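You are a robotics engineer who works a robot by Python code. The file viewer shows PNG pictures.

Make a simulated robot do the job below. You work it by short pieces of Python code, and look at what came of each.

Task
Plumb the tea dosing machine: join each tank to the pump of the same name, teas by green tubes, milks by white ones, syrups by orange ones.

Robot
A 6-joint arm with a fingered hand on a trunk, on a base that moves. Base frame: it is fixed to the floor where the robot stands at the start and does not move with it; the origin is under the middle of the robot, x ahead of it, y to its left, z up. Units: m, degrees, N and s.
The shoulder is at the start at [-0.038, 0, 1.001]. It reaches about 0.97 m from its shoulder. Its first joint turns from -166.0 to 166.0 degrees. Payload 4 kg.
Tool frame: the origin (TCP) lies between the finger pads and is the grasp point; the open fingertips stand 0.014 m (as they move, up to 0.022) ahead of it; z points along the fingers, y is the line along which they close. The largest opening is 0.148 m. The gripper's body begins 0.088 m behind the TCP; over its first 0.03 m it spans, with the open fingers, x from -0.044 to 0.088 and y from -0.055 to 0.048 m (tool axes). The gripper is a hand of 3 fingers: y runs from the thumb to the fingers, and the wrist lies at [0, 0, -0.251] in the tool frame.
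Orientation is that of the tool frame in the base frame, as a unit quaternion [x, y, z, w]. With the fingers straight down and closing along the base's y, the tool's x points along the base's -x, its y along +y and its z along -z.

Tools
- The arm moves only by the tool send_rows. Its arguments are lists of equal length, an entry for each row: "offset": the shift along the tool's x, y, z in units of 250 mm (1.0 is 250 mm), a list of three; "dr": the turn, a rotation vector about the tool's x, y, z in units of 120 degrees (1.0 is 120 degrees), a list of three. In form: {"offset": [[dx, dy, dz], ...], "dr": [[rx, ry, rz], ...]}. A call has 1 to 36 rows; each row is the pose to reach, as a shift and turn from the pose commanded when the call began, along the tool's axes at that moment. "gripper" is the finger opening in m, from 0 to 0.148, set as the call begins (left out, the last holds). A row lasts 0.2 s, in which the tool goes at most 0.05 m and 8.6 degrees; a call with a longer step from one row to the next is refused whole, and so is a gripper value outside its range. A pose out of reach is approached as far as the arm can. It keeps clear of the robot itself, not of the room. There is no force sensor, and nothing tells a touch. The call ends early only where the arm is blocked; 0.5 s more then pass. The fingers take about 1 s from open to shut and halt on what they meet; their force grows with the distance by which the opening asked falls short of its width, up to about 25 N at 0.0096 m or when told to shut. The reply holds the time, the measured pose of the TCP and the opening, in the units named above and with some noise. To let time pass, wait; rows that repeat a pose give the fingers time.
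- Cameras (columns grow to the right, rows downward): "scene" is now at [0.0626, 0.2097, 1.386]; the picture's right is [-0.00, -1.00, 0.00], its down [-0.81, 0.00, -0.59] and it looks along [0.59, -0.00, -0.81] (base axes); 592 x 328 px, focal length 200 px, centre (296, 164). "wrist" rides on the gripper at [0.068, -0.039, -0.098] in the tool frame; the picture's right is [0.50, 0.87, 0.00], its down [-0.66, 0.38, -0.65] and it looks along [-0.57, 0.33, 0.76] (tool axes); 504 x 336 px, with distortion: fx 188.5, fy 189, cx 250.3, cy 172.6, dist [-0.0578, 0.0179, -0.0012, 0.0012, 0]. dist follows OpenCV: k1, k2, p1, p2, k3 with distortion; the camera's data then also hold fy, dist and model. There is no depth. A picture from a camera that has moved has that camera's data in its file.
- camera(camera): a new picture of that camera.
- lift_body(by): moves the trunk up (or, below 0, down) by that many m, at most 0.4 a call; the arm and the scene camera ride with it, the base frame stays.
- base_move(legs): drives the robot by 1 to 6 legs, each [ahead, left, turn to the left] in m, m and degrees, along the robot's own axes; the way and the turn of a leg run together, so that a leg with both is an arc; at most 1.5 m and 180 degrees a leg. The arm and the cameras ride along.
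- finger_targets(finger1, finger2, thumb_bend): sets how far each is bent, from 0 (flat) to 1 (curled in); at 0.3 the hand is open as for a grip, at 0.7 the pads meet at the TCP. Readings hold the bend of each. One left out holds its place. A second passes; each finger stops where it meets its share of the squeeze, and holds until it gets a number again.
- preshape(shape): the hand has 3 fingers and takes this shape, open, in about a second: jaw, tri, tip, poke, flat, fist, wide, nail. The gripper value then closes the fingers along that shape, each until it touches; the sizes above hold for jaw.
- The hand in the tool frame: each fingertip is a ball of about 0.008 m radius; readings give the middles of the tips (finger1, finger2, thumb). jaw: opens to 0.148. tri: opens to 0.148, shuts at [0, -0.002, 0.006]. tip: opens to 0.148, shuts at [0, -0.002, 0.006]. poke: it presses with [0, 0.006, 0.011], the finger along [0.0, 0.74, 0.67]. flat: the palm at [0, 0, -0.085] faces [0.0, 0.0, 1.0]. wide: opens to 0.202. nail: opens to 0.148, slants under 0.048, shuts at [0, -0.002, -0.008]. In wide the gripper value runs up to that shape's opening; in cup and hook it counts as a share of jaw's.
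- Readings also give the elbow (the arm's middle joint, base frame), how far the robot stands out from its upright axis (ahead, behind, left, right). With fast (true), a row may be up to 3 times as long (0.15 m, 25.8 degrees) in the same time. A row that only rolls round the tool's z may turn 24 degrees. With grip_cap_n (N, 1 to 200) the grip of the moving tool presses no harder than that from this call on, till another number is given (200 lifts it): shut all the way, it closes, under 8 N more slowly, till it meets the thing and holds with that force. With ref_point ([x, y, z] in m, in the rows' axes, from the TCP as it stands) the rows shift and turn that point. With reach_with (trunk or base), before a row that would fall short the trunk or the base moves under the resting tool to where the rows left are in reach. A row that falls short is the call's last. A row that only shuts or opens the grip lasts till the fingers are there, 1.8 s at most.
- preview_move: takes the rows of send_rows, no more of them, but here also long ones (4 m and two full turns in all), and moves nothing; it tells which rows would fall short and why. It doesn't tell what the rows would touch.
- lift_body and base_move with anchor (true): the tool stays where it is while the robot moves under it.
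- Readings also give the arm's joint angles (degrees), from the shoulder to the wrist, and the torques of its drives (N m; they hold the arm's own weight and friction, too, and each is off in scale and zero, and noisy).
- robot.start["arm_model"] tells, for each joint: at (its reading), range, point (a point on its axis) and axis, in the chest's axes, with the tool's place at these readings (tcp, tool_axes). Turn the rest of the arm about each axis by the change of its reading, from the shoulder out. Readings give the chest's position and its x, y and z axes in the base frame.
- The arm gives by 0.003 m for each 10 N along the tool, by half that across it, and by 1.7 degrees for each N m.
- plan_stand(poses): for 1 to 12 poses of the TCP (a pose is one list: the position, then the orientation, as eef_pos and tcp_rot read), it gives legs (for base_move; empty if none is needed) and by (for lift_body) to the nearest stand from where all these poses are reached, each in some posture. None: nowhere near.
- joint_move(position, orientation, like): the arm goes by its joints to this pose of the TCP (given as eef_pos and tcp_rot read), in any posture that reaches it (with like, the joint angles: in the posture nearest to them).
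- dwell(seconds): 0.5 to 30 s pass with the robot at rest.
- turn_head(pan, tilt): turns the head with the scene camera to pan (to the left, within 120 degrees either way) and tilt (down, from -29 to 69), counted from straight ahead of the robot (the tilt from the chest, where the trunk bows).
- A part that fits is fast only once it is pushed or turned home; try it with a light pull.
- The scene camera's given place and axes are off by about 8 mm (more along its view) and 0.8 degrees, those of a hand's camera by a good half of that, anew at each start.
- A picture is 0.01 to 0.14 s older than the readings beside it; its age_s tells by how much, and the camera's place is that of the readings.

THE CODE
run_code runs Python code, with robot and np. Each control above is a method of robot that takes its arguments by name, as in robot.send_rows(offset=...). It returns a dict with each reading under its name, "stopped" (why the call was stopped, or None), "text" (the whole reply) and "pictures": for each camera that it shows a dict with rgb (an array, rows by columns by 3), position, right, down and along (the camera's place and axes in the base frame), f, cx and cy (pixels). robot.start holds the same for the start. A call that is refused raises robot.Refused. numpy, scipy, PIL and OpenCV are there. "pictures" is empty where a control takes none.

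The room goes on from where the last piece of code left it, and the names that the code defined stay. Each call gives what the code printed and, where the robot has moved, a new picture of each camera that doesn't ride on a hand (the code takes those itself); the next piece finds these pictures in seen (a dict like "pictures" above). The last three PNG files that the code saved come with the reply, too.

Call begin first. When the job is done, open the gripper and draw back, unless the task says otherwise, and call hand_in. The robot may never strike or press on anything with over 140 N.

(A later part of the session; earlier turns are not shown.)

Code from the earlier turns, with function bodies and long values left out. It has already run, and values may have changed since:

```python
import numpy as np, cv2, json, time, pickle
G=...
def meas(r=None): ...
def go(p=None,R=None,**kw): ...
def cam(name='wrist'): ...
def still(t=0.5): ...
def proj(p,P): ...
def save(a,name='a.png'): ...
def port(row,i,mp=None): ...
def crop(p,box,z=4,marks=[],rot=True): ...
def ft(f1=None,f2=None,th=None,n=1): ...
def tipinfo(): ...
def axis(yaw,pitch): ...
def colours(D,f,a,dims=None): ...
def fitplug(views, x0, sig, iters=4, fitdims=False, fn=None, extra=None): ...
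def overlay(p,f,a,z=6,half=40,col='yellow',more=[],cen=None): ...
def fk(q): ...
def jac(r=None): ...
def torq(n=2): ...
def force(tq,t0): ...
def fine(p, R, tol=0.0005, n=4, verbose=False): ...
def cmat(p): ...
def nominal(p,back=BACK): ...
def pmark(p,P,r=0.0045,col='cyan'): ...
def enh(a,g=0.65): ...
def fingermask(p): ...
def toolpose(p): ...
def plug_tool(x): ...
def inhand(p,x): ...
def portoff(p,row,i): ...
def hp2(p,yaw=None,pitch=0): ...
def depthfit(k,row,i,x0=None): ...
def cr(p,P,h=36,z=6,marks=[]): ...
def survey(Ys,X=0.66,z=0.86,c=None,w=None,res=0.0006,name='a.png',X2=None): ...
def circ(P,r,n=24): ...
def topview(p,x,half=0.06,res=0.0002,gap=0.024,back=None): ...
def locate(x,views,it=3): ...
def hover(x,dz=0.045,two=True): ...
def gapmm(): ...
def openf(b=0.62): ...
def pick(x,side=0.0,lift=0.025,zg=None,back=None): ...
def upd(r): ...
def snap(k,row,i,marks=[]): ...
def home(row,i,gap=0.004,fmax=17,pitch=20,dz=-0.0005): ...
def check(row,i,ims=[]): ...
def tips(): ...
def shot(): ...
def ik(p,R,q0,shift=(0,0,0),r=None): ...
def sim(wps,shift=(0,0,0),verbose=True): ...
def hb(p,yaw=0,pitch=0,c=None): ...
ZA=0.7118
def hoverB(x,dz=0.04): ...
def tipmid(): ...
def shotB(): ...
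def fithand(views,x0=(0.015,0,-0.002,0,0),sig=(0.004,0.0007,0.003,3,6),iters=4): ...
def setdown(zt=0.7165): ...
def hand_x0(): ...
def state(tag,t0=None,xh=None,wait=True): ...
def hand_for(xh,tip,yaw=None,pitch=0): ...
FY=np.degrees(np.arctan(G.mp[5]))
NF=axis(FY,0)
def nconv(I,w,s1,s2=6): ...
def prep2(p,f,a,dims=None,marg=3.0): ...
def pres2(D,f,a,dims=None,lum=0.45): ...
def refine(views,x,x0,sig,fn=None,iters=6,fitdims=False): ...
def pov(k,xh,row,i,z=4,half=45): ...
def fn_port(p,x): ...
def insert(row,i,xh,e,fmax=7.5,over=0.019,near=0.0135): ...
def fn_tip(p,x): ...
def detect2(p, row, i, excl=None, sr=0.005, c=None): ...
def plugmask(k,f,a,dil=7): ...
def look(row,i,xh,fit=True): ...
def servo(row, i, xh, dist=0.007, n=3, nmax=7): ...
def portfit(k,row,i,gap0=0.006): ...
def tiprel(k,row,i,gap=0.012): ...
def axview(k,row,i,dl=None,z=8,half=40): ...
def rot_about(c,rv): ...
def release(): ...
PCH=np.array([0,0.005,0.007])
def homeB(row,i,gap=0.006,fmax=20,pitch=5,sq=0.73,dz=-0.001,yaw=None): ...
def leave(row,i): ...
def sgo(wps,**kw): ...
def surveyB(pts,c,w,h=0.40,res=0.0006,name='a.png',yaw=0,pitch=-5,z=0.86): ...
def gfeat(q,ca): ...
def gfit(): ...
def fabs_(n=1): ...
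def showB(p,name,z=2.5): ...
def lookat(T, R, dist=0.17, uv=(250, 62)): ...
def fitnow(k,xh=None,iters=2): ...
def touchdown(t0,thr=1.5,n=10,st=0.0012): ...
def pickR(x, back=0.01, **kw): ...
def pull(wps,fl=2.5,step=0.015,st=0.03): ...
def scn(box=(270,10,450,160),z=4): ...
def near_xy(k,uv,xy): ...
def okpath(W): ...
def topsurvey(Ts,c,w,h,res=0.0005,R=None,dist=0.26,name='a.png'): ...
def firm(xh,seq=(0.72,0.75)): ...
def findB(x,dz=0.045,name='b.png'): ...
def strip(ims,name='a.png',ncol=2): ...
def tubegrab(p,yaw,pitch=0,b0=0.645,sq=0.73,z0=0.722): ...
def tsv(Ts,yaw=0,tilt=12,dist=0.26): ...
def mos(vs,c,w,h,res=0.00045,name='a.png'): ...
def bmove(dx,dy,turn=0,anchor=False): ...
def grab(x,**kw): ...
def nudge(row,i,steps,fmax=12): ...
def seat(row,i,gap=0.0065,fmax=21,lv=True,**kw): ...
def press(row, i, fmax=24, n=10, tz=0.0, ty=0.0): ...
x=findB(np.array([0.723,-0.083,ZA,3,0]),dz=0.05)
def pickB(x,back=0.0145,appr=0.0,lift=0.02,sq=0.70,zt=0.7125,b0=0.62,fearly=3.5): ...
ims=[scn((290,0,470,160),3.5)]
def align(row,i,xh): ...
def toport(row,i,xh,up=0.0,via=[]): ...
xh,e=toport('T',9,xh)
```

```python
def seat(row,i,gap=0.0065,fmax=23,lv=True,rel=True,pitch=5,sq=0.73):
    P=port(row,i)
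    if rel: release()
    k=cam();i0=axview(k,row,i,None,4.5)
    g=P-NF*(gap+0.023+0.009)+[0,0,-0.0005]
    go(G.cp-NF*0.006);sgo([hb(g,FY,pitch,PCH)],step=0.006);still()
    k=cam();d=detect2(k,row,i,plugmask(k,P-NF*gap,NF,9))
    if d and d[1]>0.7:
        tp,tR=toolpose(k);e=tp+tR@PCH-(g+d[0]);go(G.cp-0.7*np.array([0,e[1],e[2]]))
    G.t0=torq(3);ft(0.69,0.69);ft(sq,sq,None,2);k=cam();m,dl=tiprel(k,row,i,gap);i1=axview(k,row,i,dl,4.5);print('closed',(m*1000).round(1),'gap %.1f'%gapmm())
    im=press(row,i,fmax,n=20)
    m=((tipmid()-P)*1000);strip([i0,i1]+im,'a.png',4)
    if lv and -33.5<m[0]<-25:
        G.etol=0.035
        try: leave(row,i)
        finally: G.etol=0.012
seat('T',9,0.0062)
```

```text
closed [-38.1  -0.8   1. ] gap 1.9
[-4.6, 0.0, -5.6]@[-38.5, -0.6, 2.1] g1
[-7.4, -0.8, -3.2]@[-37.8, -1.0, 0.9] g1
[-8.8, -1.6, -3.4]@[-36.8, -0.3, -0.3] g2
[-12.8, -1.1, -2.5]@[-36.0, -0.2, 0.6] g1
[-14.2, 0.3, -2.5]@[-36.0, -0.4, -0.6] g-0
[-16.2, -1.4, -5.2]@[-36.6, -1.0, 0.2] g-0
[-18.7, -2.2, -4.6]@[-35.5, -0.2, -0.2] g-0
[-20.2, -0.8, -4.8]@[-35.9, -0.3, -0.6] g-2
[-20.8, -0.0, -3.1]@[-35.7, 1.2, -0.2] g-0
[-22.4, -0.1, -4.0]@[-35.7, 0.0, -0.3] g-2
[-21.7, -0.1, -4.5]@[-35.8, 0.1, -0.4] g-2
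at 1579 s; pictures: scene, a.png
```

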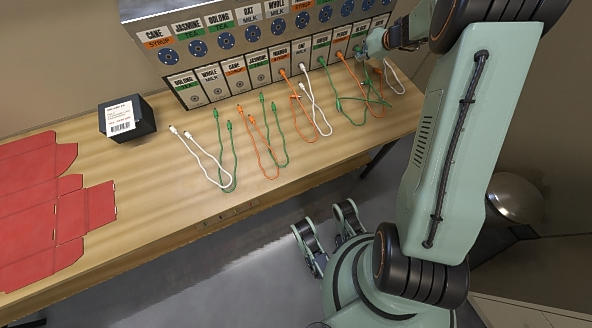

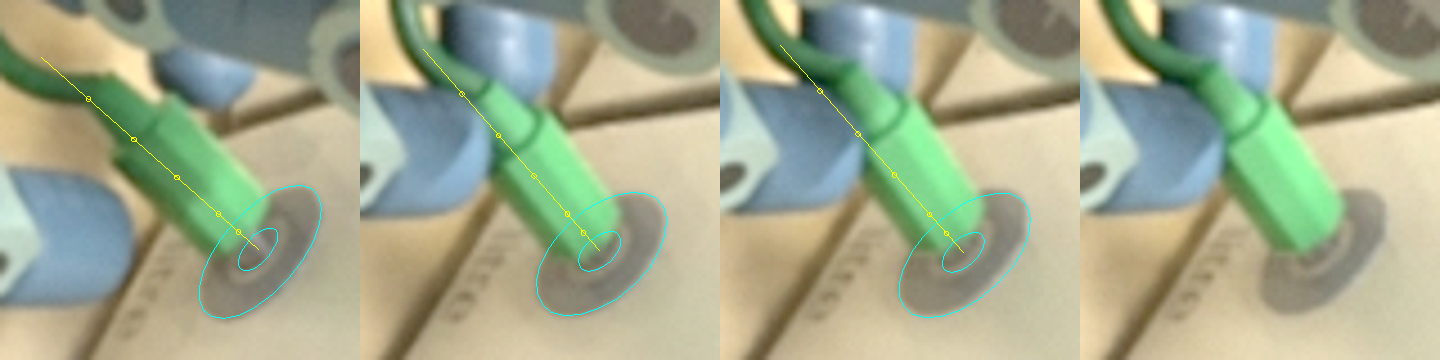

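```python
def unload():
    G.etol=0.035
    try:
        F=force(torq(1),G.t0);go(G.cp-NF*float(np.clip(-F[0]*0.00055,0,0.014)),step=0.005)
    finally: G.etol=0.012
unload();print(force(torq(1),G.t0).round(1),((tipmid()-port('T',9))*1000).round(1))
ft(0.68,0.68);ft(0.645,0.645)
P=port('T',9);g=P-NF*(0.006+0.023+0.009)+[0,0,0.003]
sgo([hb(g,FY,5,PCH)],step=0.005);still();k=cam();m,dl=tiprel(k,'T',9,0.006);i0=axview(k,'T',9,dl,4.5)
G.t0=torq(3);ft(0.69,0.69);ft(0.73,0.73,None,2);k=cam();m,dl=tiprel(k,'T',9,0.006);i1=axview(k,'T',9,dl,4.5);print((m*1000).round(1),tipinfo(),force(torq(2),G.t0).round(1))
save(np.hstack([i0,i1]))
```

```text
[ 0.5 -2.7 -5.4] [-36.9  -0.3  -0. ]
[-37.9   0.5   5.6] r [ 8.5 10.  28.1] z [  5.1   5.2 -41.4] gap 1.1 mid [-1.2  3.4  5.2] bend [0.7, 0.69, 1.0] [-1.  -0.1 -0.6]
at 1588 s; pictures: scene, a.png
```

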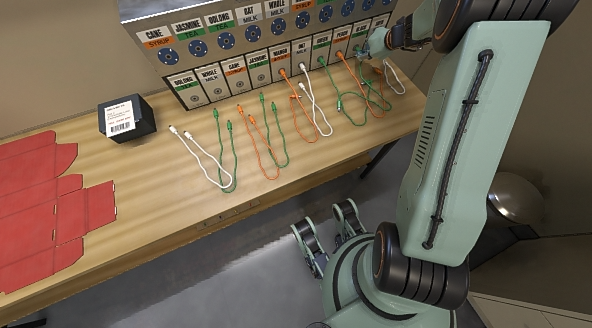

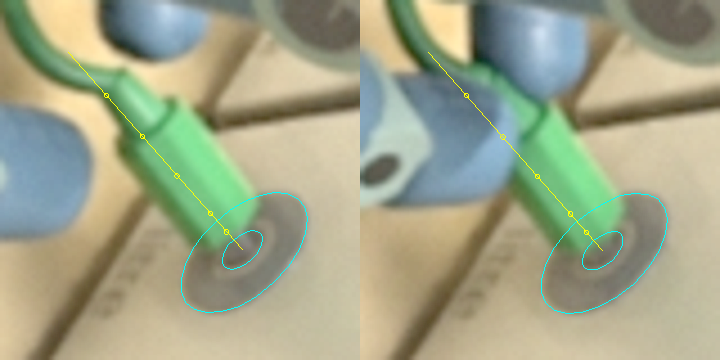

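```python
go(G.cp+[0,0,-0.002]);print(force(torq(2),G.t0).round(1),((tipmid()-P)*1000).round(1))
im=press('T',9,23,n=20,tz=0.002)
```

```text
[-0.5  0.5 -0. ] [-38.4   1.    3.4]
[-2.0, 0.5, 0.4]@[-38.2, 0.2, 4.1] g1
[-4.5, 0.6, -0.2]@[-36.8, -0.1, 2.6] g1
[-6.1, 0.8, -0.3]@[-36.1, -0.7, 0.1] g2
[-7.2, 1.0, -0.7]@[-36.1, 2.3, 1.2] g3
[-9.7, 1.2, -0.5]@[-35.7, -2.0, 2.0] g3
[-13.0, 0.2, -2.0]@[-33.4, -2.5, 4.8] g2
[-12.0, -0.5, -0.5]@[-31.3, -0.1, 3.1] g3
[-10.2, -0.8, -0.6]@[-29.0, -1.9, 2.0] g3
[-12.7, -2.0, -1.6]@[-30.2, -0.6, 3.1] g3
[-13.6, -3.1, 1.4]@[-29.2, -0.9, 2.8] g2
[-15.4, -4.0, 3.1]@[-29.2, 0.5, 0.4] g2
[-16.9, -2.6, 2.5]@[-27.9, -0.1, 0.8] g1
[-18.2, -3.3, 0.9]@[-28.4, 0.3, 0.5] g2
[-20.3, -4.1, 0.5]@[-29.3, 0.5, 2.2] g2
[-20.8, -3.4, 1.3]@[-29.2, 0.5, 2.2] g2
[-20.4, -1.5, 1.7]@[-29.5, 0.4, 1.9] g2
[-20.8, -1.6, 1.7]@[-29.5, 0.3, 1.9] g2
at 1598 s; pictures: scene, a.png
```

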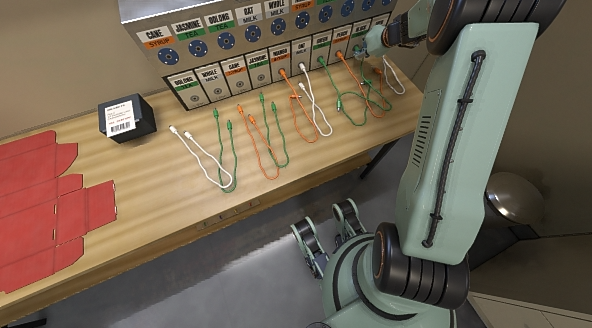

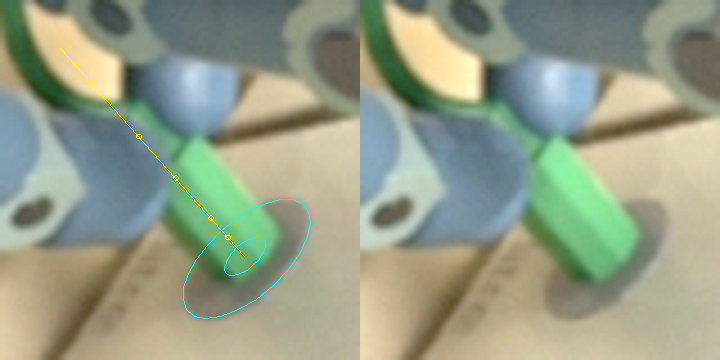

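```python
G.etol=0.035;leave('T',9);G.etol=0.012
sgo([hb((0.70,-0.31,0.88),10,-5)])
vs=tsv([(0.70,-0.35),(0.57,-0.28),(0.57,-0.16),(0.70,-0.15)])
mos(vs,(0.63,-0.22,0.709),0.52,0.42);
```

```text
at 1611 s; pictures: scene, b.png, a.png
```

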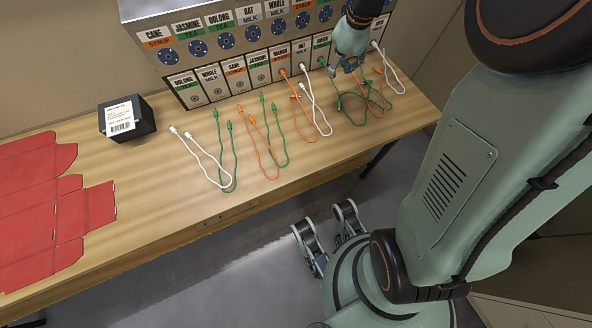

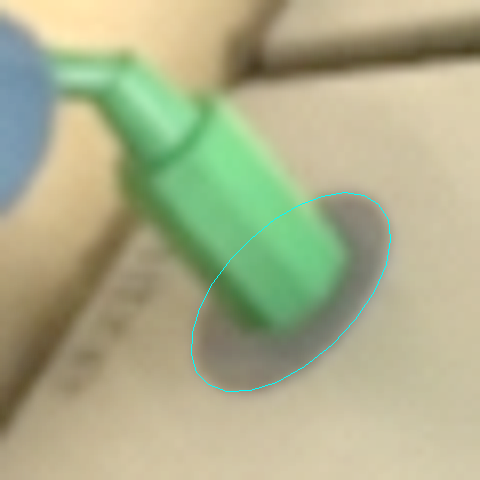

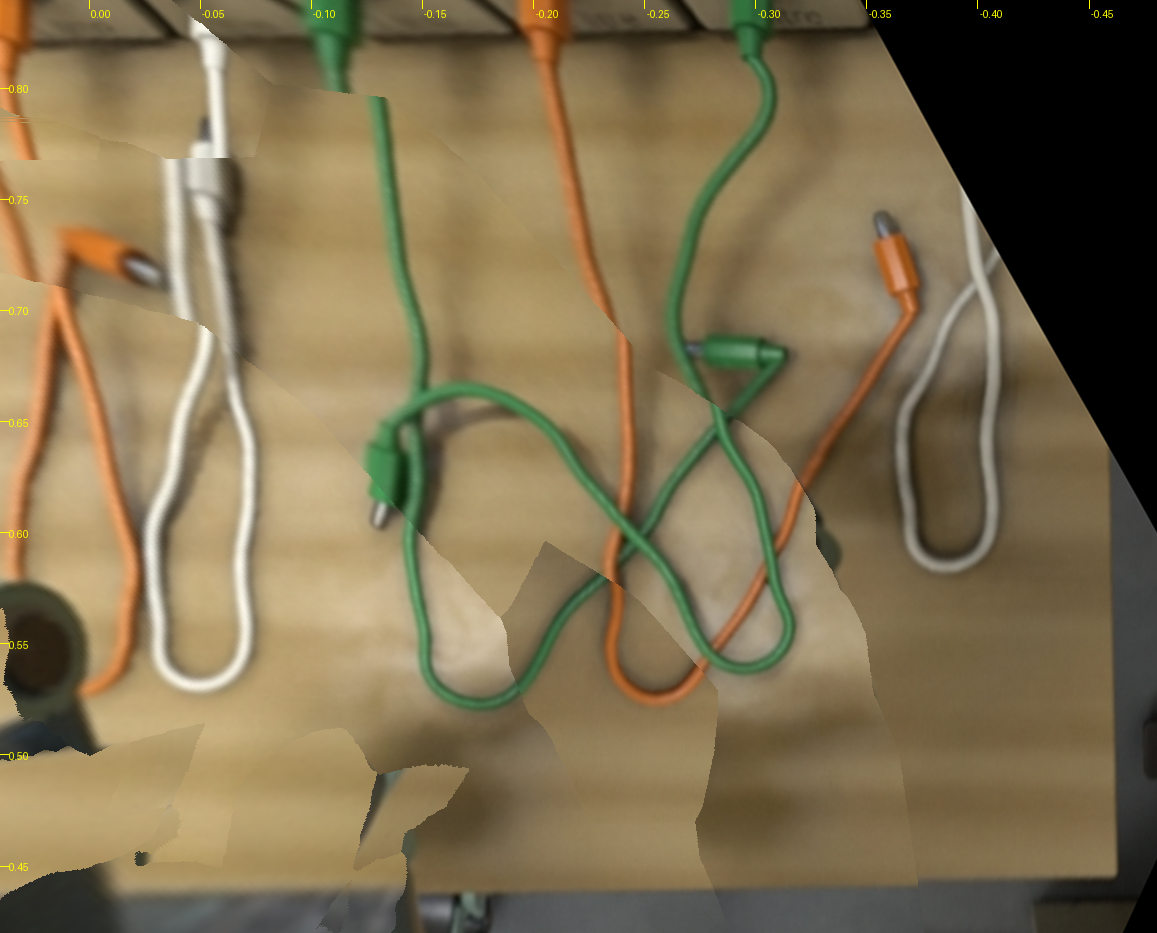

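```python
def cscore(rgb,col):
    a=rgb.astype(np.float32);s=a.sum(-1)+15;R,Gc,B=a[...,0]/s,a[...,1]/s,a[...,2]/s
    if col=='g': return np.clip((Gc-R-0.02)/0.12,0,1)*np.clip((Gc-B-0.01)/0.05,0,1)
    if col=='o': return np.clip((R-Gc-0.09)/0.08,0,1)
    return np.clip((B-R+0.085)/0.05,0,1)*np.clip((R-B+0.02)/0.02,0,1)*np.clip((s-300)/120,0,1)
def tubeloc(vs,p0,yaw,col,sr=0.02,zr=(0.705,0.76),L=0.008):
    S_=[cv2.GaussianBlur(cscore(k['rgb'],col),(0,0),1.6) for k in vs];best=[]
    ss=np.arange(-sr,sr,0.0005);zs=np.arange(zr[0],zr[1],0.0007);ts=np.linspace(-L,L,5)
    for dy in (-20,-10,0,10,20):
      for pit in (-20,0,20):
        a=axis(yaw+dy,pit);n=axis(yaw+90,0)
        Pp=np.array([p0[0],p0[1],0])+ss[:,None,None,None]*n+zs[None,:,None,None]*np.array([0,0,1.])+ts[None,None,:,None]*a
        sc=1
        for k,Sg in zip(vs,S_):
            uv=proj(k,Pp.reshape(-1,3)).astype(np.float32).reshape(len(ss),-1,2)
            sc=sc*cv2.remap(Sg,uv[...,0],uv[...,1],cv2.INTER_LINEAR).reshape(Pp.shape[:3]).mean(-1)
        i,j=np.unravel_index(sc.argmax(),sc.shape);best.append((sc[i,j],Pp[i,j,2],yaw+dy,pit))
    b=max(best,key=lambda t:t[0]);print('tube',round(b[0],2),b[1].round(4),b[2:])
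    a=axis(b[2],b[3]);seg=np.array([b[1]-a*0.008,b[1]+a*0.008])
    ims=[]
    for k in vs:
        c=proj(k,b[1]).astype(int);ims.append(enh(crop(k,(c[0]-60,c[1]-60,c[0]+60,c[1]+60),4,[(proj(k,seg),0,'magenta')])))
    save(np.hstack(ims));return b[1],b[2]
def tubeviews(p,yaw,pitch=-20,dz=0.045):
    a=axis(yaw,0);n=axis(yaw+90,0);p=np.array(p,float);vs=[]
    for off in (-0.035*a-0.035*n+[0,0,dz+0.01],-0.03*a+0.012*n+[0,0,dz-0.005]):
        sgo([hb(p+off,yaw,pitch)]);still();vs.append(cam())
    return vs
ft(0.63,0.63)
sgo([hb((0.66,-0.22,0.85),70,-20)])
vs=tubeviews((0.665,-0.175,0.725),90)
pt,yw=tubeloc(vs,(0.665,-0.172),90,'g')
```

```text
tube 0.69 [ 0.6575 -0.172   0.7295] (90, 20)
at 1618 s; pictures: scene, a.png
```

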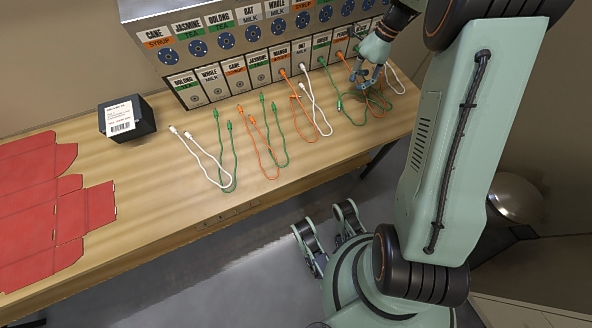

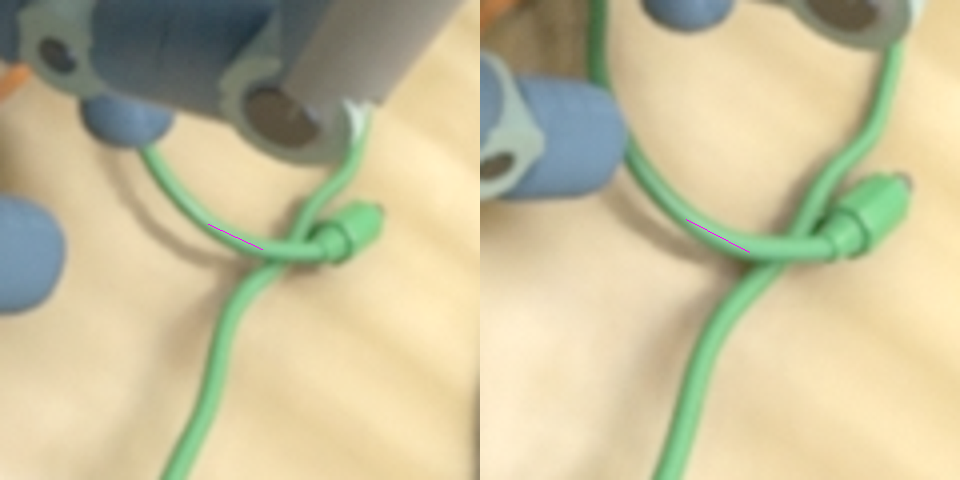

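```python
PT=np.array([0,0.0035,0.0065])
def airgrab(pt,yaw,pitch=-25,b0=0.645,sq=0.725,low=0.0012):
    G.ims=[];ft(b0,b0);g=np.array(pt,float)-[0,0,low]
    sgo([hb(g+[0,0,0.028],yaw,pitch,PT)],step=0.02);t0=torq(2);G.t0=t0
    go(*hb(g,yaw,pitch,PT),step=0.007);F=force(torq(2),t0);shotB()
    ft(0.69,0.69);ft(sq,sq,None,2);print(F.round(1),tipinfo(),tipmid().round(4));shotB()
    go(G.cp+[0,0,0.02],step=0.007);still();shotB();print('gap',round(gapmm(),1));save(np.hstack(G.ims),'b.png')
airgrab(pt,90)
sgo([hb((0.665,-0.18,0.80),75,-20,PT)],step=0.012);still(1);showB(cam(),'a.png',2);print(gapmm())
```

```text
[ 0.2  0.3 -0.3] r [ 9.9  9.  27.7] z [  5.4   6.1 -38.6] gap 1.7 mid [0.6 3.3 5.8] bend [0.69, 0.69, 1.0] [ 0.6587 -0.1741  0.7281]
gap 1.7
1.7420404688975992
at 1630 s; pictures: scene, b.png, a.png
```

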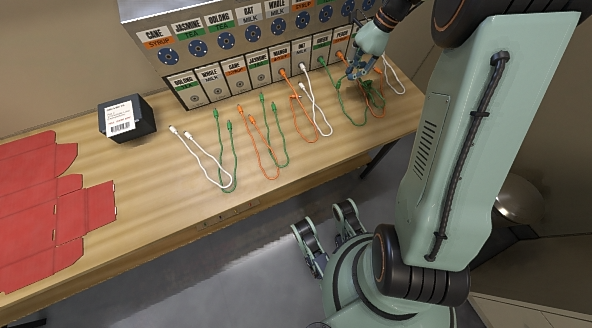

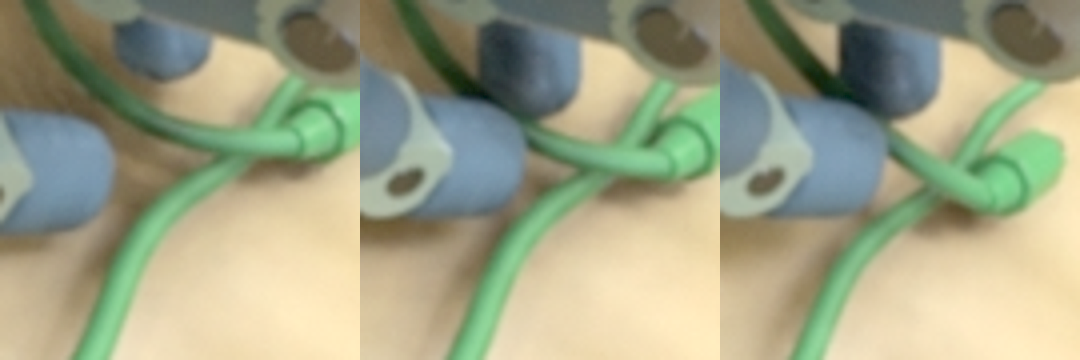

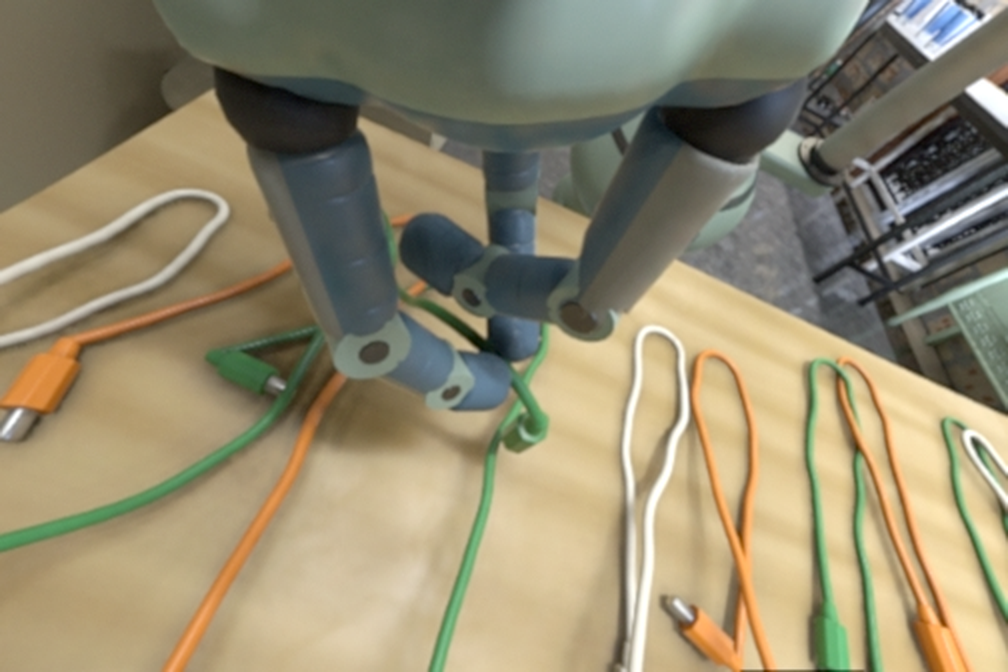

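```python
G.ims=[]
sgo([hb((0.66,-0.233,0.79),60,-20,PT)],step=0.012);still(1.5);shotB()
W=[hb((0.655,-0.233,0.76),60,-20,PT),hb((0.63,-0.233,0.745),60,-20,PT),hb((0.59,-0.233,0.728),60,-20,PT)]
print(okpath(W))
for w in W:
    sgo([w],step=0.008);still(0.5);shotB()
save(np.hstack(G.ims));showB(cam(),'b.png',2);print(gapmm())
```

```text
True
2.2343083225001976
at 1639 s; pictures: scene, a.png, b.png
```

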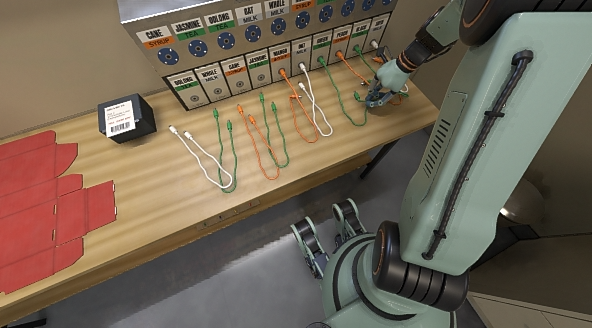

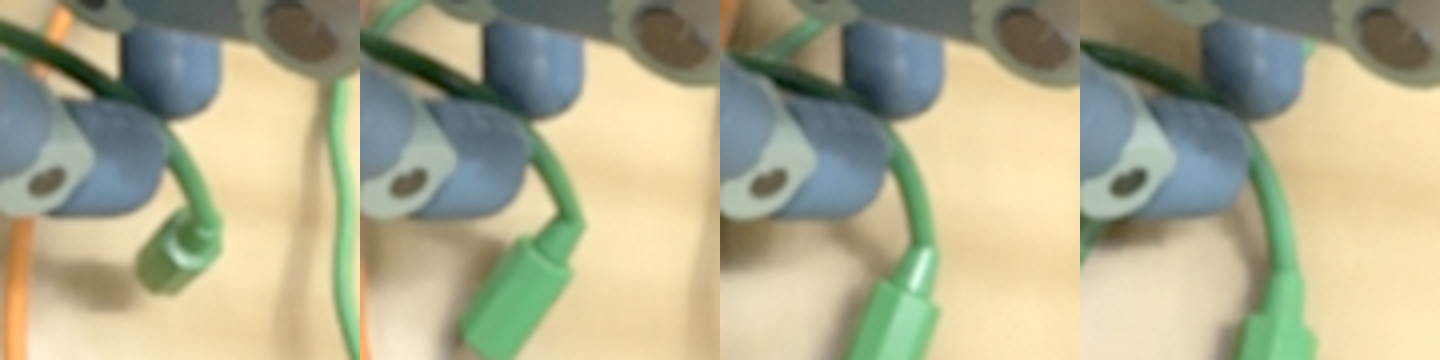

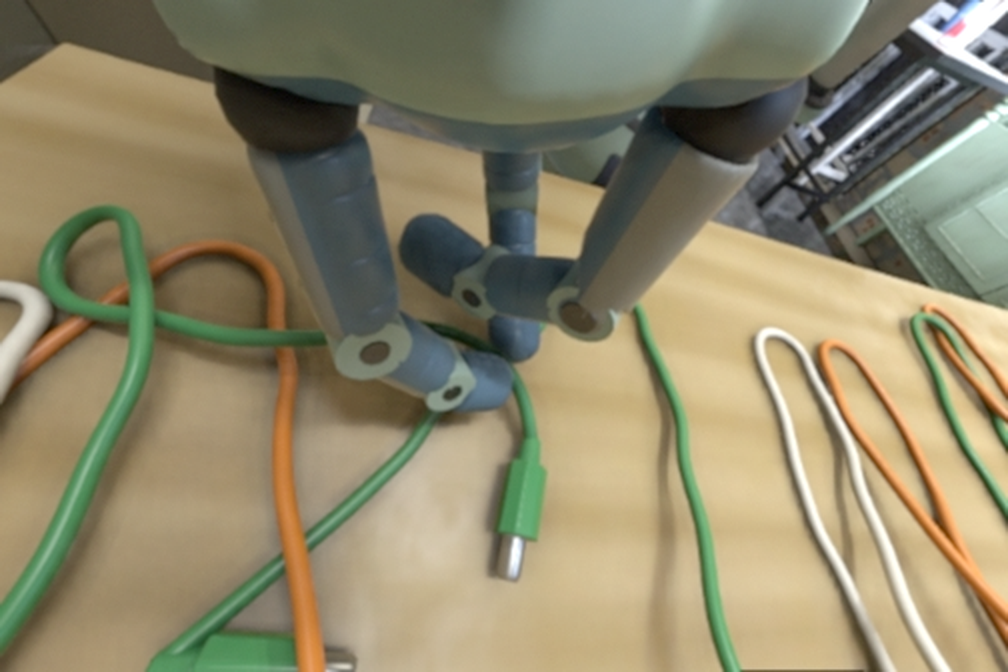

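```python
sgo([hb((0.585,-0.225,0.722),60,-20,PT)],step=0.006)
ft(0.68,0.68);ft(0.645,0.645);still();go(G.cp+[0,0,0.06],step=0.012);openf(0.62)
sgo([hb((0.62,-0.25,0.85),30,-15)])
vs=tsv([(0.63,-0.22)])
mos(vs,(0.63,-0.24,0.709),0.32,0.32,res=0.0004);
```

```text
at 1650 s; pictures: scene, a.png
```

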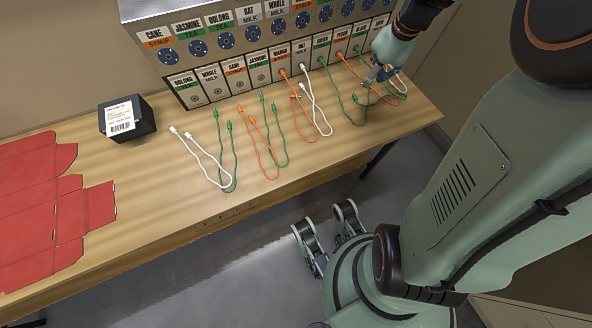

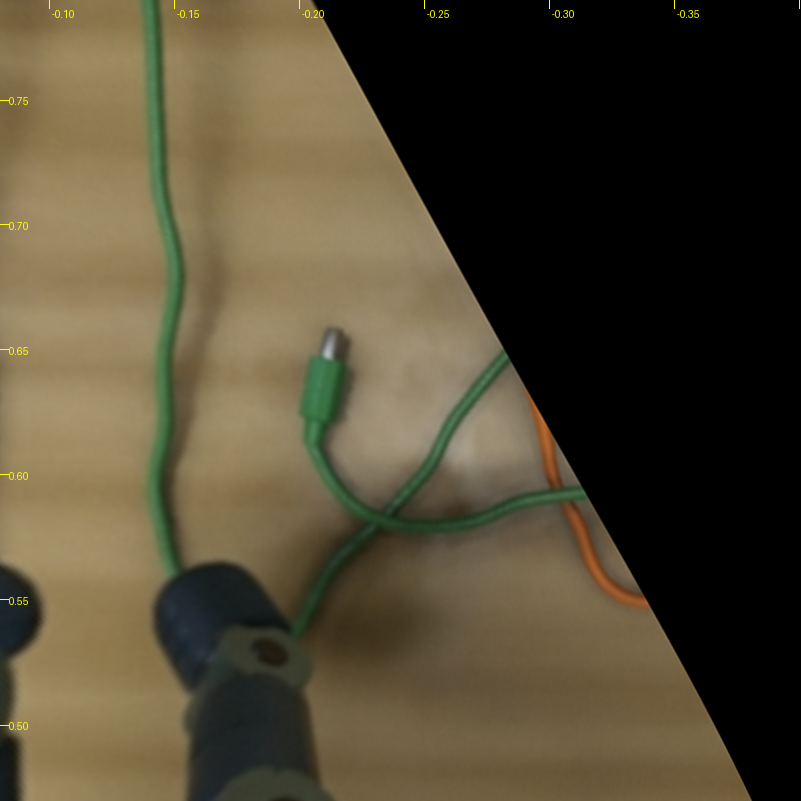

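```python
sgo([hb((0.63,-0.235,0.80),-5,-8)])
xh=grab([0.646,-0.211,ZA,-10,0]);print(G.last['joint angles'])
```

```text
plug [ 0.6453 -0.2115  0.7121 -9.6145 -0.2935] 0.89
down 0.7136 [ 0.6315 -0.2092  0.7141] [ 3.1 -1.3 -0.4]
shut r [15.8 14.6 28.5] z [  7.4   8.  -38.6] gap 11.1 mid [0.7 6.9 7.7] bend [0.65, 0.66, 1.0] [ 2.2 -0.9  1.3]
up plug [16.5  0.3 -2.7] [-0.5 -5.1] tips [-0.8 -0.5  0.2] rel z -2.9 gap 11.5 [ 0.1  0.2 -1.3] cost 0.64
sq 0.72 plug [19.2  1.   1.3] [-0.1 -1.6] tips [2.3 0.1 4.5] rel z -3.2 gap 10.3  cost 0.64
sq 0.75 plug [19.7  0.6  3.9] [ 0.6 -0.1] tips [ 2.2 -0.5  5.9] rel z -2.0 gap 9.3  cost 0.65
r [13.4 12.4 26.7] z [  5.6   6.1 -41.3] gap 9.3 mid [0.4 2.6 5.9] bend [0.68, 0.68, 1.0]
[33.7, 8.5, 0.0, 129.0, 112.0, 22.1, 53.7]
at 1670 s; pictures: scene, b.png, a.png
```

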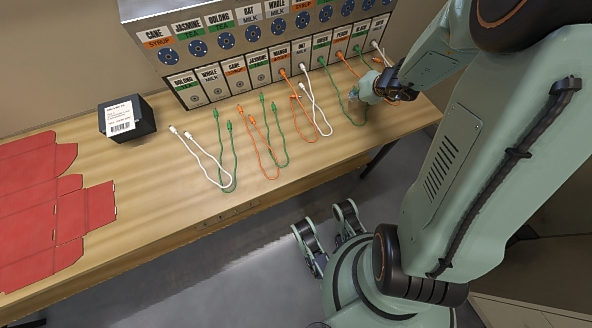

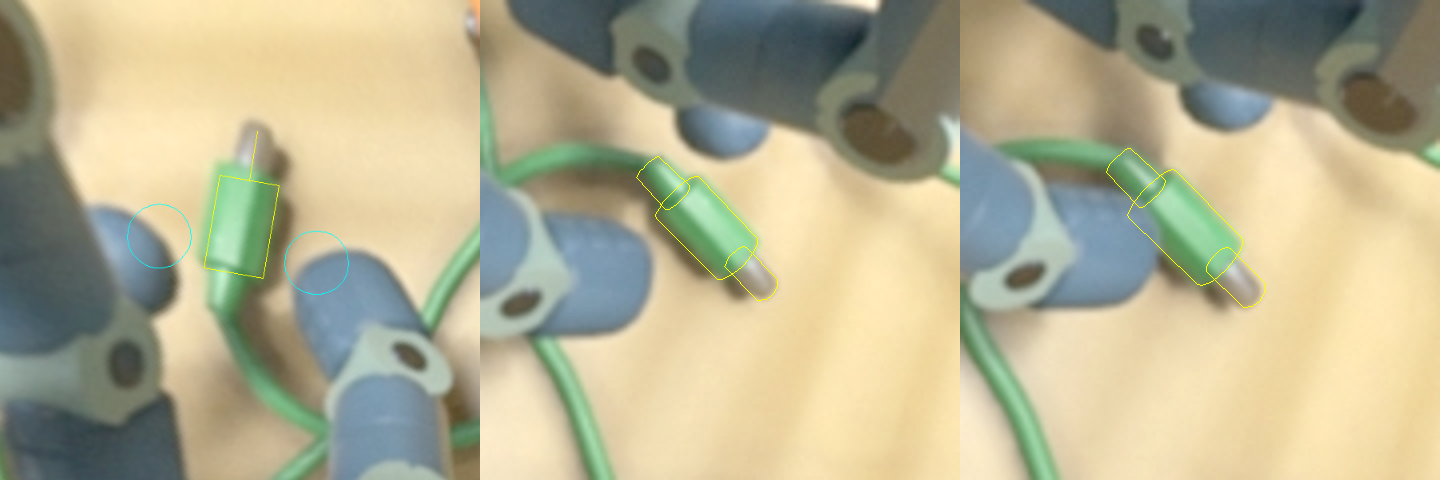

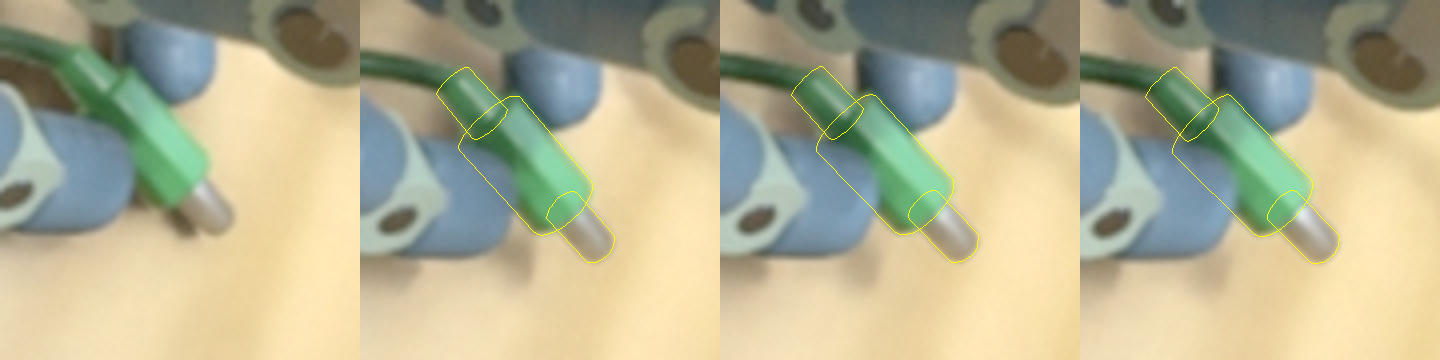

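```python
P=port('P',7);G.ims=[]
W=[hb((0.66,-0.205,0.79),-5,0),hb((0.71,-0.18,0.87),0,0),hand_for(xh,P-0.05*NF)]
print(sim(W+[hand_for(xh,P+0.012*NF)]),okpath(W))
ims=[]
for w in W:
    sgo([w],step=0.012);xh=state('up',None,xh);ims.append(scn((280,0,430,150),3.2))
strip(ims,'a.png',3);k=cam();showB(k,'b.png',2);save(np.hstack(G.ims+[pov(k,xh,'P',7,3,60)]),'c.png');print(detect2(k,'P',7),P)
```

```text
sim ok True end [ 23.  10.   0.  90.  35.  33. 136.] margin [130.  86.  99.  18.  52.  82.  36.] min|q6| 22.0 maxstep 9.0 E 0.0
True True
up plug [19.2  0.1  4.9] [ 0.7 -0.7] tips [ 2.2 -0.5  5.9] rel z -1.0 gap 9.3  cost 0.97
up plug [19.9  0.7  3.8] [0.3 0.8] tips [ 2.2 -0.5  5.9] rel z -2.1 gap 9.3  cost 1.00
up plug [21.   1.8  2.1] [ 1.2 -0.6] tips [2.  0.3 5.7] rel z -3.6 gap 7.8  cost 1.18
(array([ 0.        , -0.00056431, -0.00100159]), 0.9113352817717848, 1.0000000000651) [ 0.82048136 -0.15928614  0.90602334]
at 1677 s; pictures: scene, a.png, b.png, c.png
```

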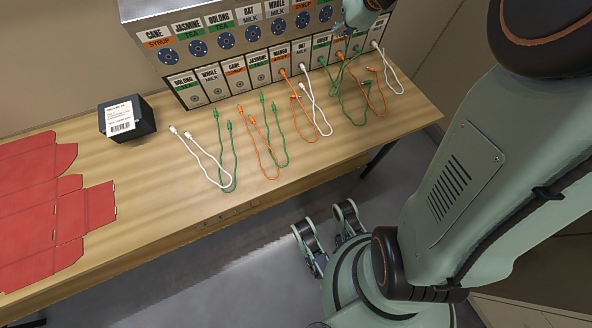

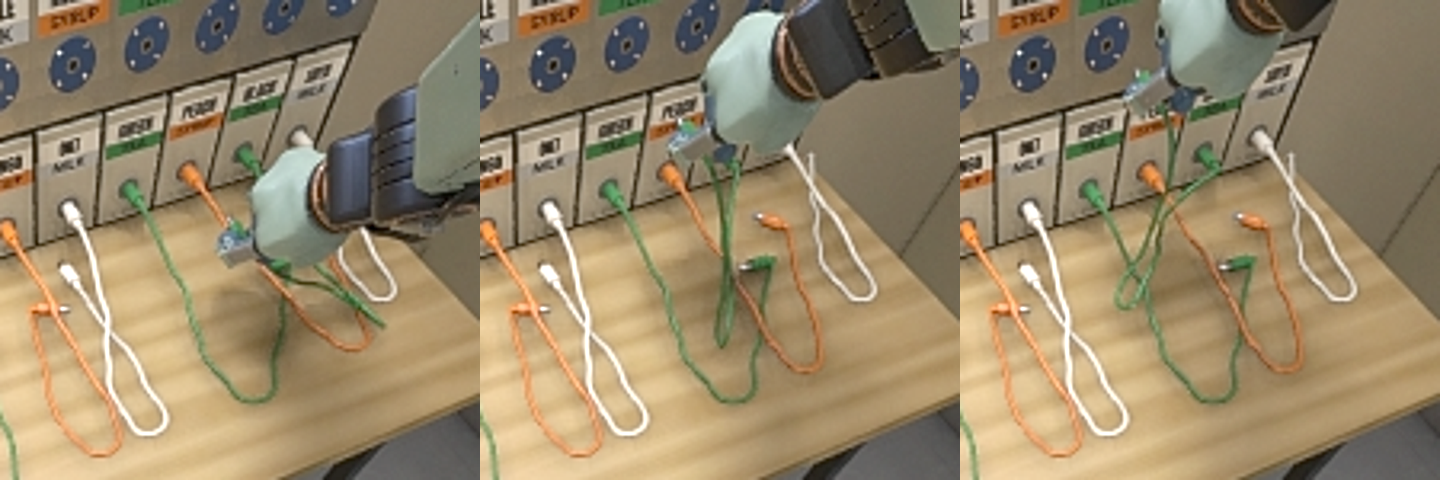

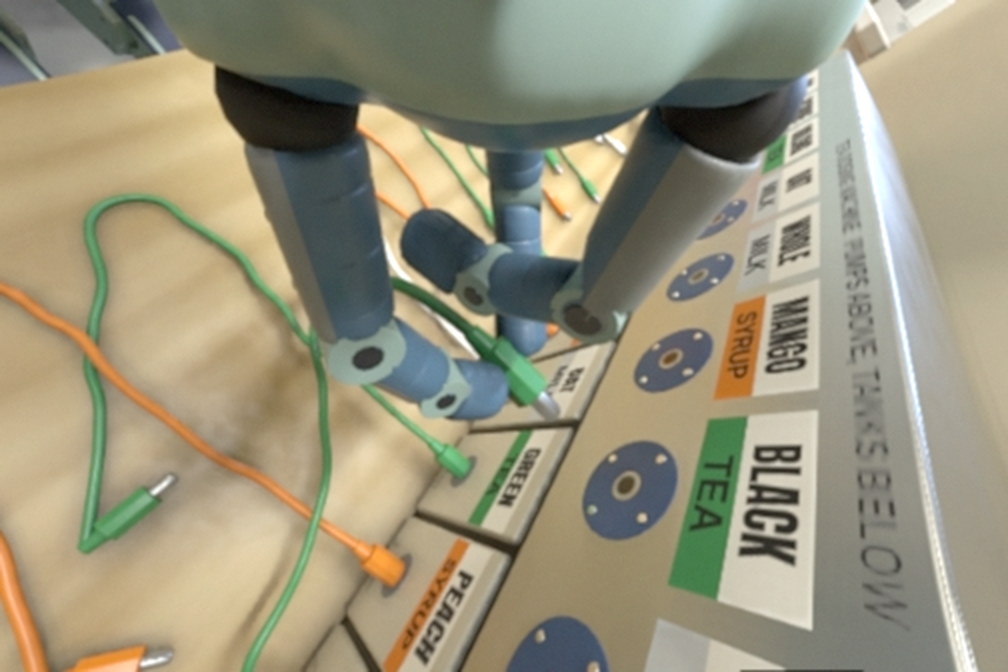

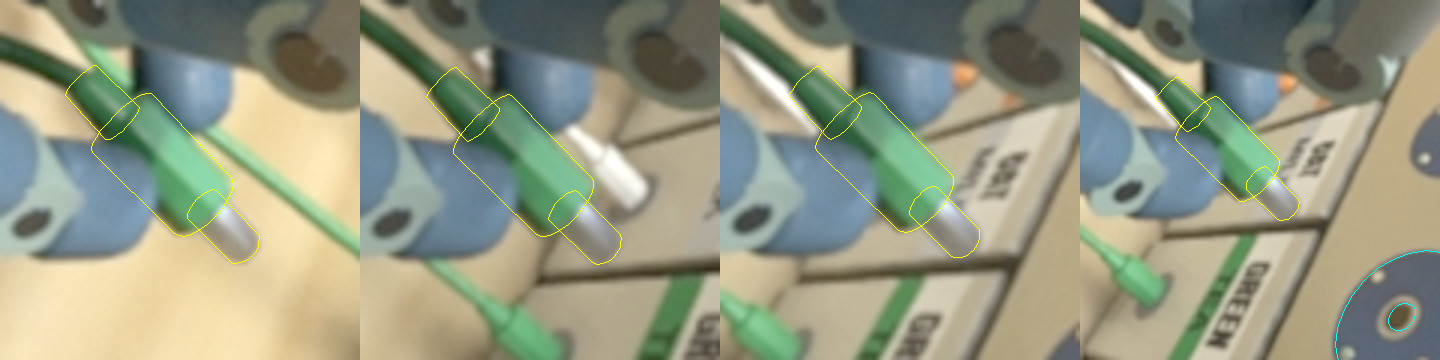

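```python
xh,e=toport('P',7,xh)
r_=insert('P',7,xh,e,fmax=7.5)
```

```text
sim ok True end [ 23.   9.   0.  91.  35.  33. 136.] margin [137.  86.  99.  44. 121.  82.  36.] min|q6| 32.0 maxstep 3.0 E 0.0002
 hand [21.1  1.5  2.6] [ 1.4 -1.4] port ([0.6, 0.4], 0.91, 1.0) tip-port [-30.1  -2.1   2.3] axis [ 1.4 -0.7] gap 7.8
 hand [21.   1.6  2.3] [ 1.4 -0.7] port ([-0.1, 0.4], 0.9, 1.0) tip-port [-22.3  -0.6  -0.8] axis [0.8 0.7] gap 7.8
 hand [20.9  1.2  3.1] [ 3.1 -3.8] port ([-0.1, -1.4], 0.9, 0.96) tip-port [-17.3  -1.5   0.2] axis [ 2.4 -2.5] gap 7.8
 mean [21.   1.4  2.7] [ 2.2 -2.2]
 hand [21.   1.4  2.7] [ 2.2 -2.2] port ([-0.4, 0.2], 0.9, 0.89) tip-port [-9.8 -1.2 -2.1] axis [0.6 0. ] gap 7.8
 hand [21.   1.4  2.7] [ 2.2 -2.2] port ([0.8, -1.1], 0.91, 0.87) tip-port [-9.3 -1.2  0.7] axis [0.7 0. ] gap 7.8
 hand [21.   1.4  2.7] [ 2.2 -2.2] port ([-0.0, 0.2], 0.9, 0.85) tip-port [-7.2 -0.4  0.6] axis [0.7 0.1] gap 7.8
-4.0:[-0.7, -0.0, 0.4] -2.5:[0.2, 0.0, -0.3] -1.0:[-0.7, -0.0, -0.1] 0.5:[0.2, 0.1, -0.5] 2.0:[1.3, 0.2, -0.8] 3.5:[-2.4, -0.2, -0.9] 5.0:[-4.3, -0.1, -0.8] 6.5:[-6.8, -0.0, -0.9] 8.0:[-8.8, 0.4, -1.7]
gap 12.3 [ 0.7 -1.3] [-1.1  1. ] tips [-29.1   1.6   1.1] r [12.4 13.9 27.4] z [  5.6   7.3 -40.9] gap 8.2 mid [-1.1  5.2  6.4] bend [0.67, 0.66, 1.0]
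at 1690 s; pictures: scene, c.png, a.png
```

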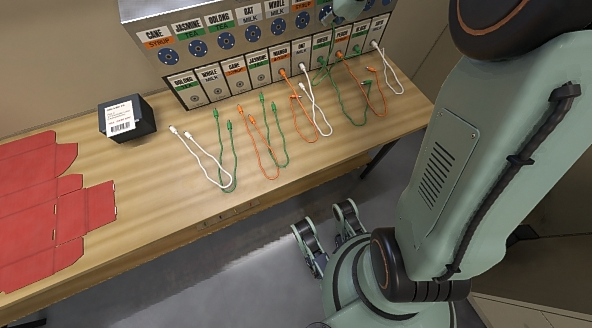

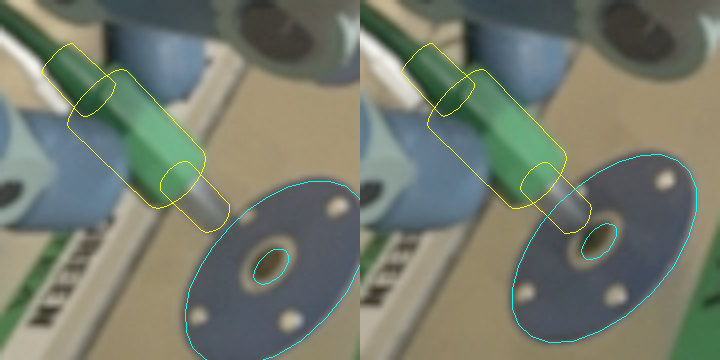

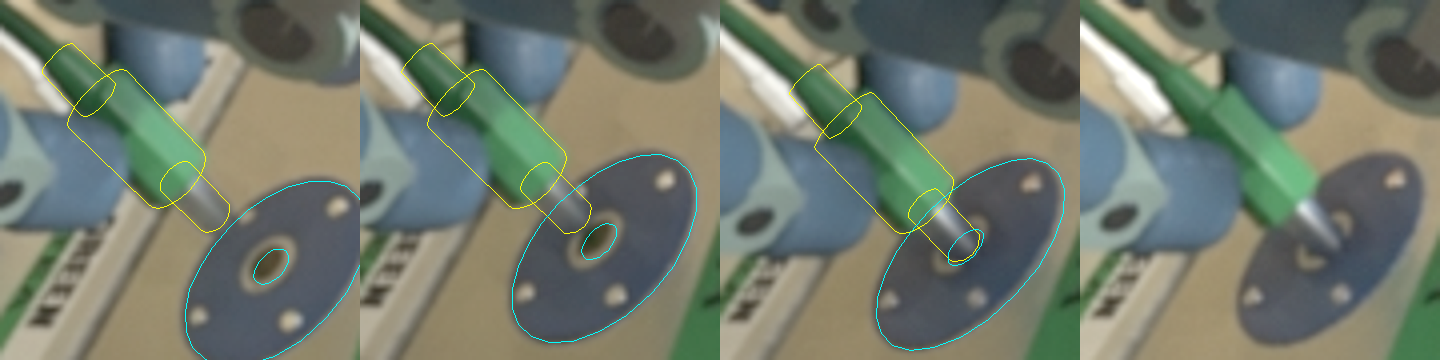

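```python
def wiggle(row,i,r=(0.0015,0.0025),fhold=7.5,depth=0.005):
    P=port(row,i);G.etol=0.03;c=G.cp.copy();m0=tipmid()-P;out=[];g0=gapmm()
    try:
        done=False
        for rad in r:
            for an in (90,270,0,180,45,225,135,315):
                o=np.array([0,np.cos(np.radians(an)),np.sin(np.radians(an))])*rad
                go(c+o);F=force(torq(2),G.t0);m=tipmid()-P
                out.append('%d:%s@%s'%(an,np.round(F,1).tolist(),np.round(m*1000,1).tolist()))
                if F[0]>-fhold+2.5:
                    # it gives: push on from here
                    for j in range(4):
                        c=c+NF*0.0015;go(c+o);F=force(torq(2),G.t0);m=tipmid()-P;out.append('  >%s@%s'%(np.round(F,1).tolist(),np.round(m*1000,1).tolist()))
                        if F[0]<-fhold-0.5: break
                    c=c+0.6*o
                if m[0]-m0[0]>depth or gapmm()<g0-3: done=True;break
            if done: break
    finally: G.etol=0.012
    print('\n'.join(out));print('gap',gapmm())
    k=cam();save(np.hstack([axview(k,row,i,None,6),enh(cr(k,P-0.015*NF,40,6))]))
wiggle('P',7,r=(0.0015,))
```

```text
90:[-8.8, 0.4, -1.7]@[-29.7, 0.9, 2.4]
270:[-9.4, 0.3, -0.9]@[-29.0, 1.4, 0.6]
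0:[-7.8, -0.3, -1.1]@[-28.8, 2.1, 0.7]
180:[-8.9, 1.1, -1.2]@[-28.9, 0.4, 0.5]
45:[-7.9, -0.1, -1.6]@[-28.5, 3.4, 0.5]
225:[-8.4, 0.5, -1.1]@[-30.2, 0.6, 0.9]
135:[-9.0, 0.7, -1.6]@[-30.3, 1.4, 2.3]
315:[-8.0, -0.0, -1.3]@[-29.3, 2.5, -0.2]
gap 9.721975040808978
at 1699 s; pictures: scene, a.png
```

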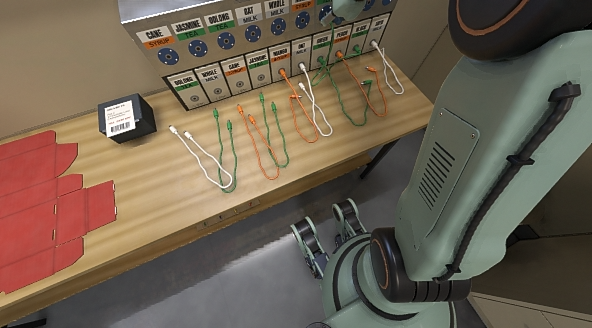

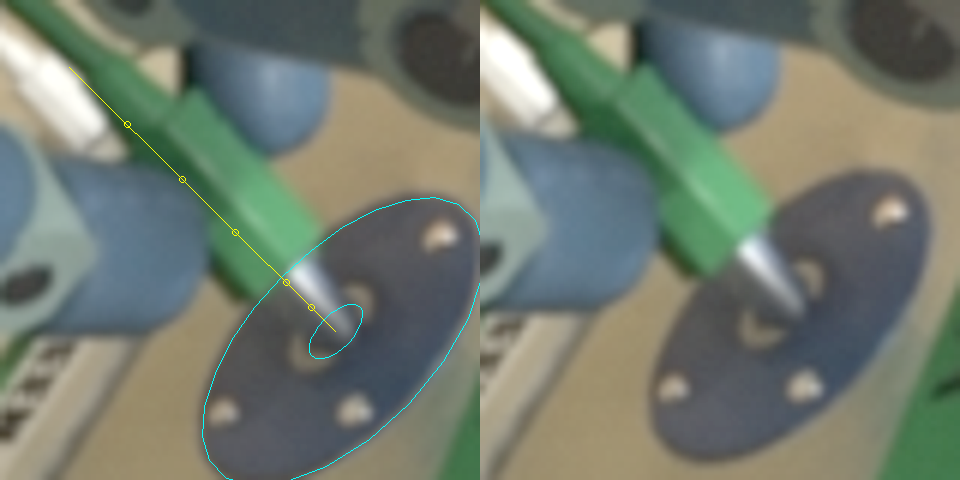

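```python
def retry(row,i,dy,dz,back=0.008,fmax=7.5):
    P=port(row,i);G.etol=0.03
    try:
        go(G.cp-NF*back,step=0.004);go(G.cp+np.array([0,dy,dz])*0.001);still();G.t0=torq(3);k=cam();i0=axview(k,row,i,None,5);out=[];g0=gapmm()
        for j in range(13):
            go(G.cp+NF*0.0015);F=force(torq(1),G.t0);m=tipmid()-P;out.append('%s@%s'%(np.round(F,1).tolist(),np.round(m*1000,1).tolist()))
            if F[0]<-fmax or gapmm()<g0-3.5: break
    finally: G.etol=0.012
    print('\n'.join(out),'gap',gapmm());k=cam();save(np.hstack([i0,axview(k,row,i,None,5),enh(cr(k,P-0.015*NF,40,5))]))
G.cp=G.cp-np.array([0,0.00106,-0.00106])
p_,R_=meas();G.cp=G.cp+np.array([0,0.00106,-0.00106])
retry('P',7,1.4-1.06,-2.1+1.06-0.3)
```

```text
[-0.6, -0.2, 0.6]@[-29.7, 1.7, 0.3]
[-1.1, 0.0, 0.7]@[-29.3, 1.6, 0.1]
[-0.2, -0.0, -1.0]@[-28.4, 1.2, -1.1]
[-0.7, -0.1, -1.8]@[-26.9, 2.6, 1.3]
[-3.2, -0.1, -0.9]@[-26.4, 2.1, -1.2]
[-4.6, 0.0, -1.5]@[-25.5, 2.9, 0.1]
[-5.4, -0.6, -1.2]@[-24.9, 1.5, -0.1]
[-6.2, 0.4, -1.2]@[-22.9, 2.1, 0.2]
[-7.8, -0.6, -0.6]@[-22.2, 2.0, 0.4] gap 9.405117594689461
at 1706 s; pictures: scene, a.png
```

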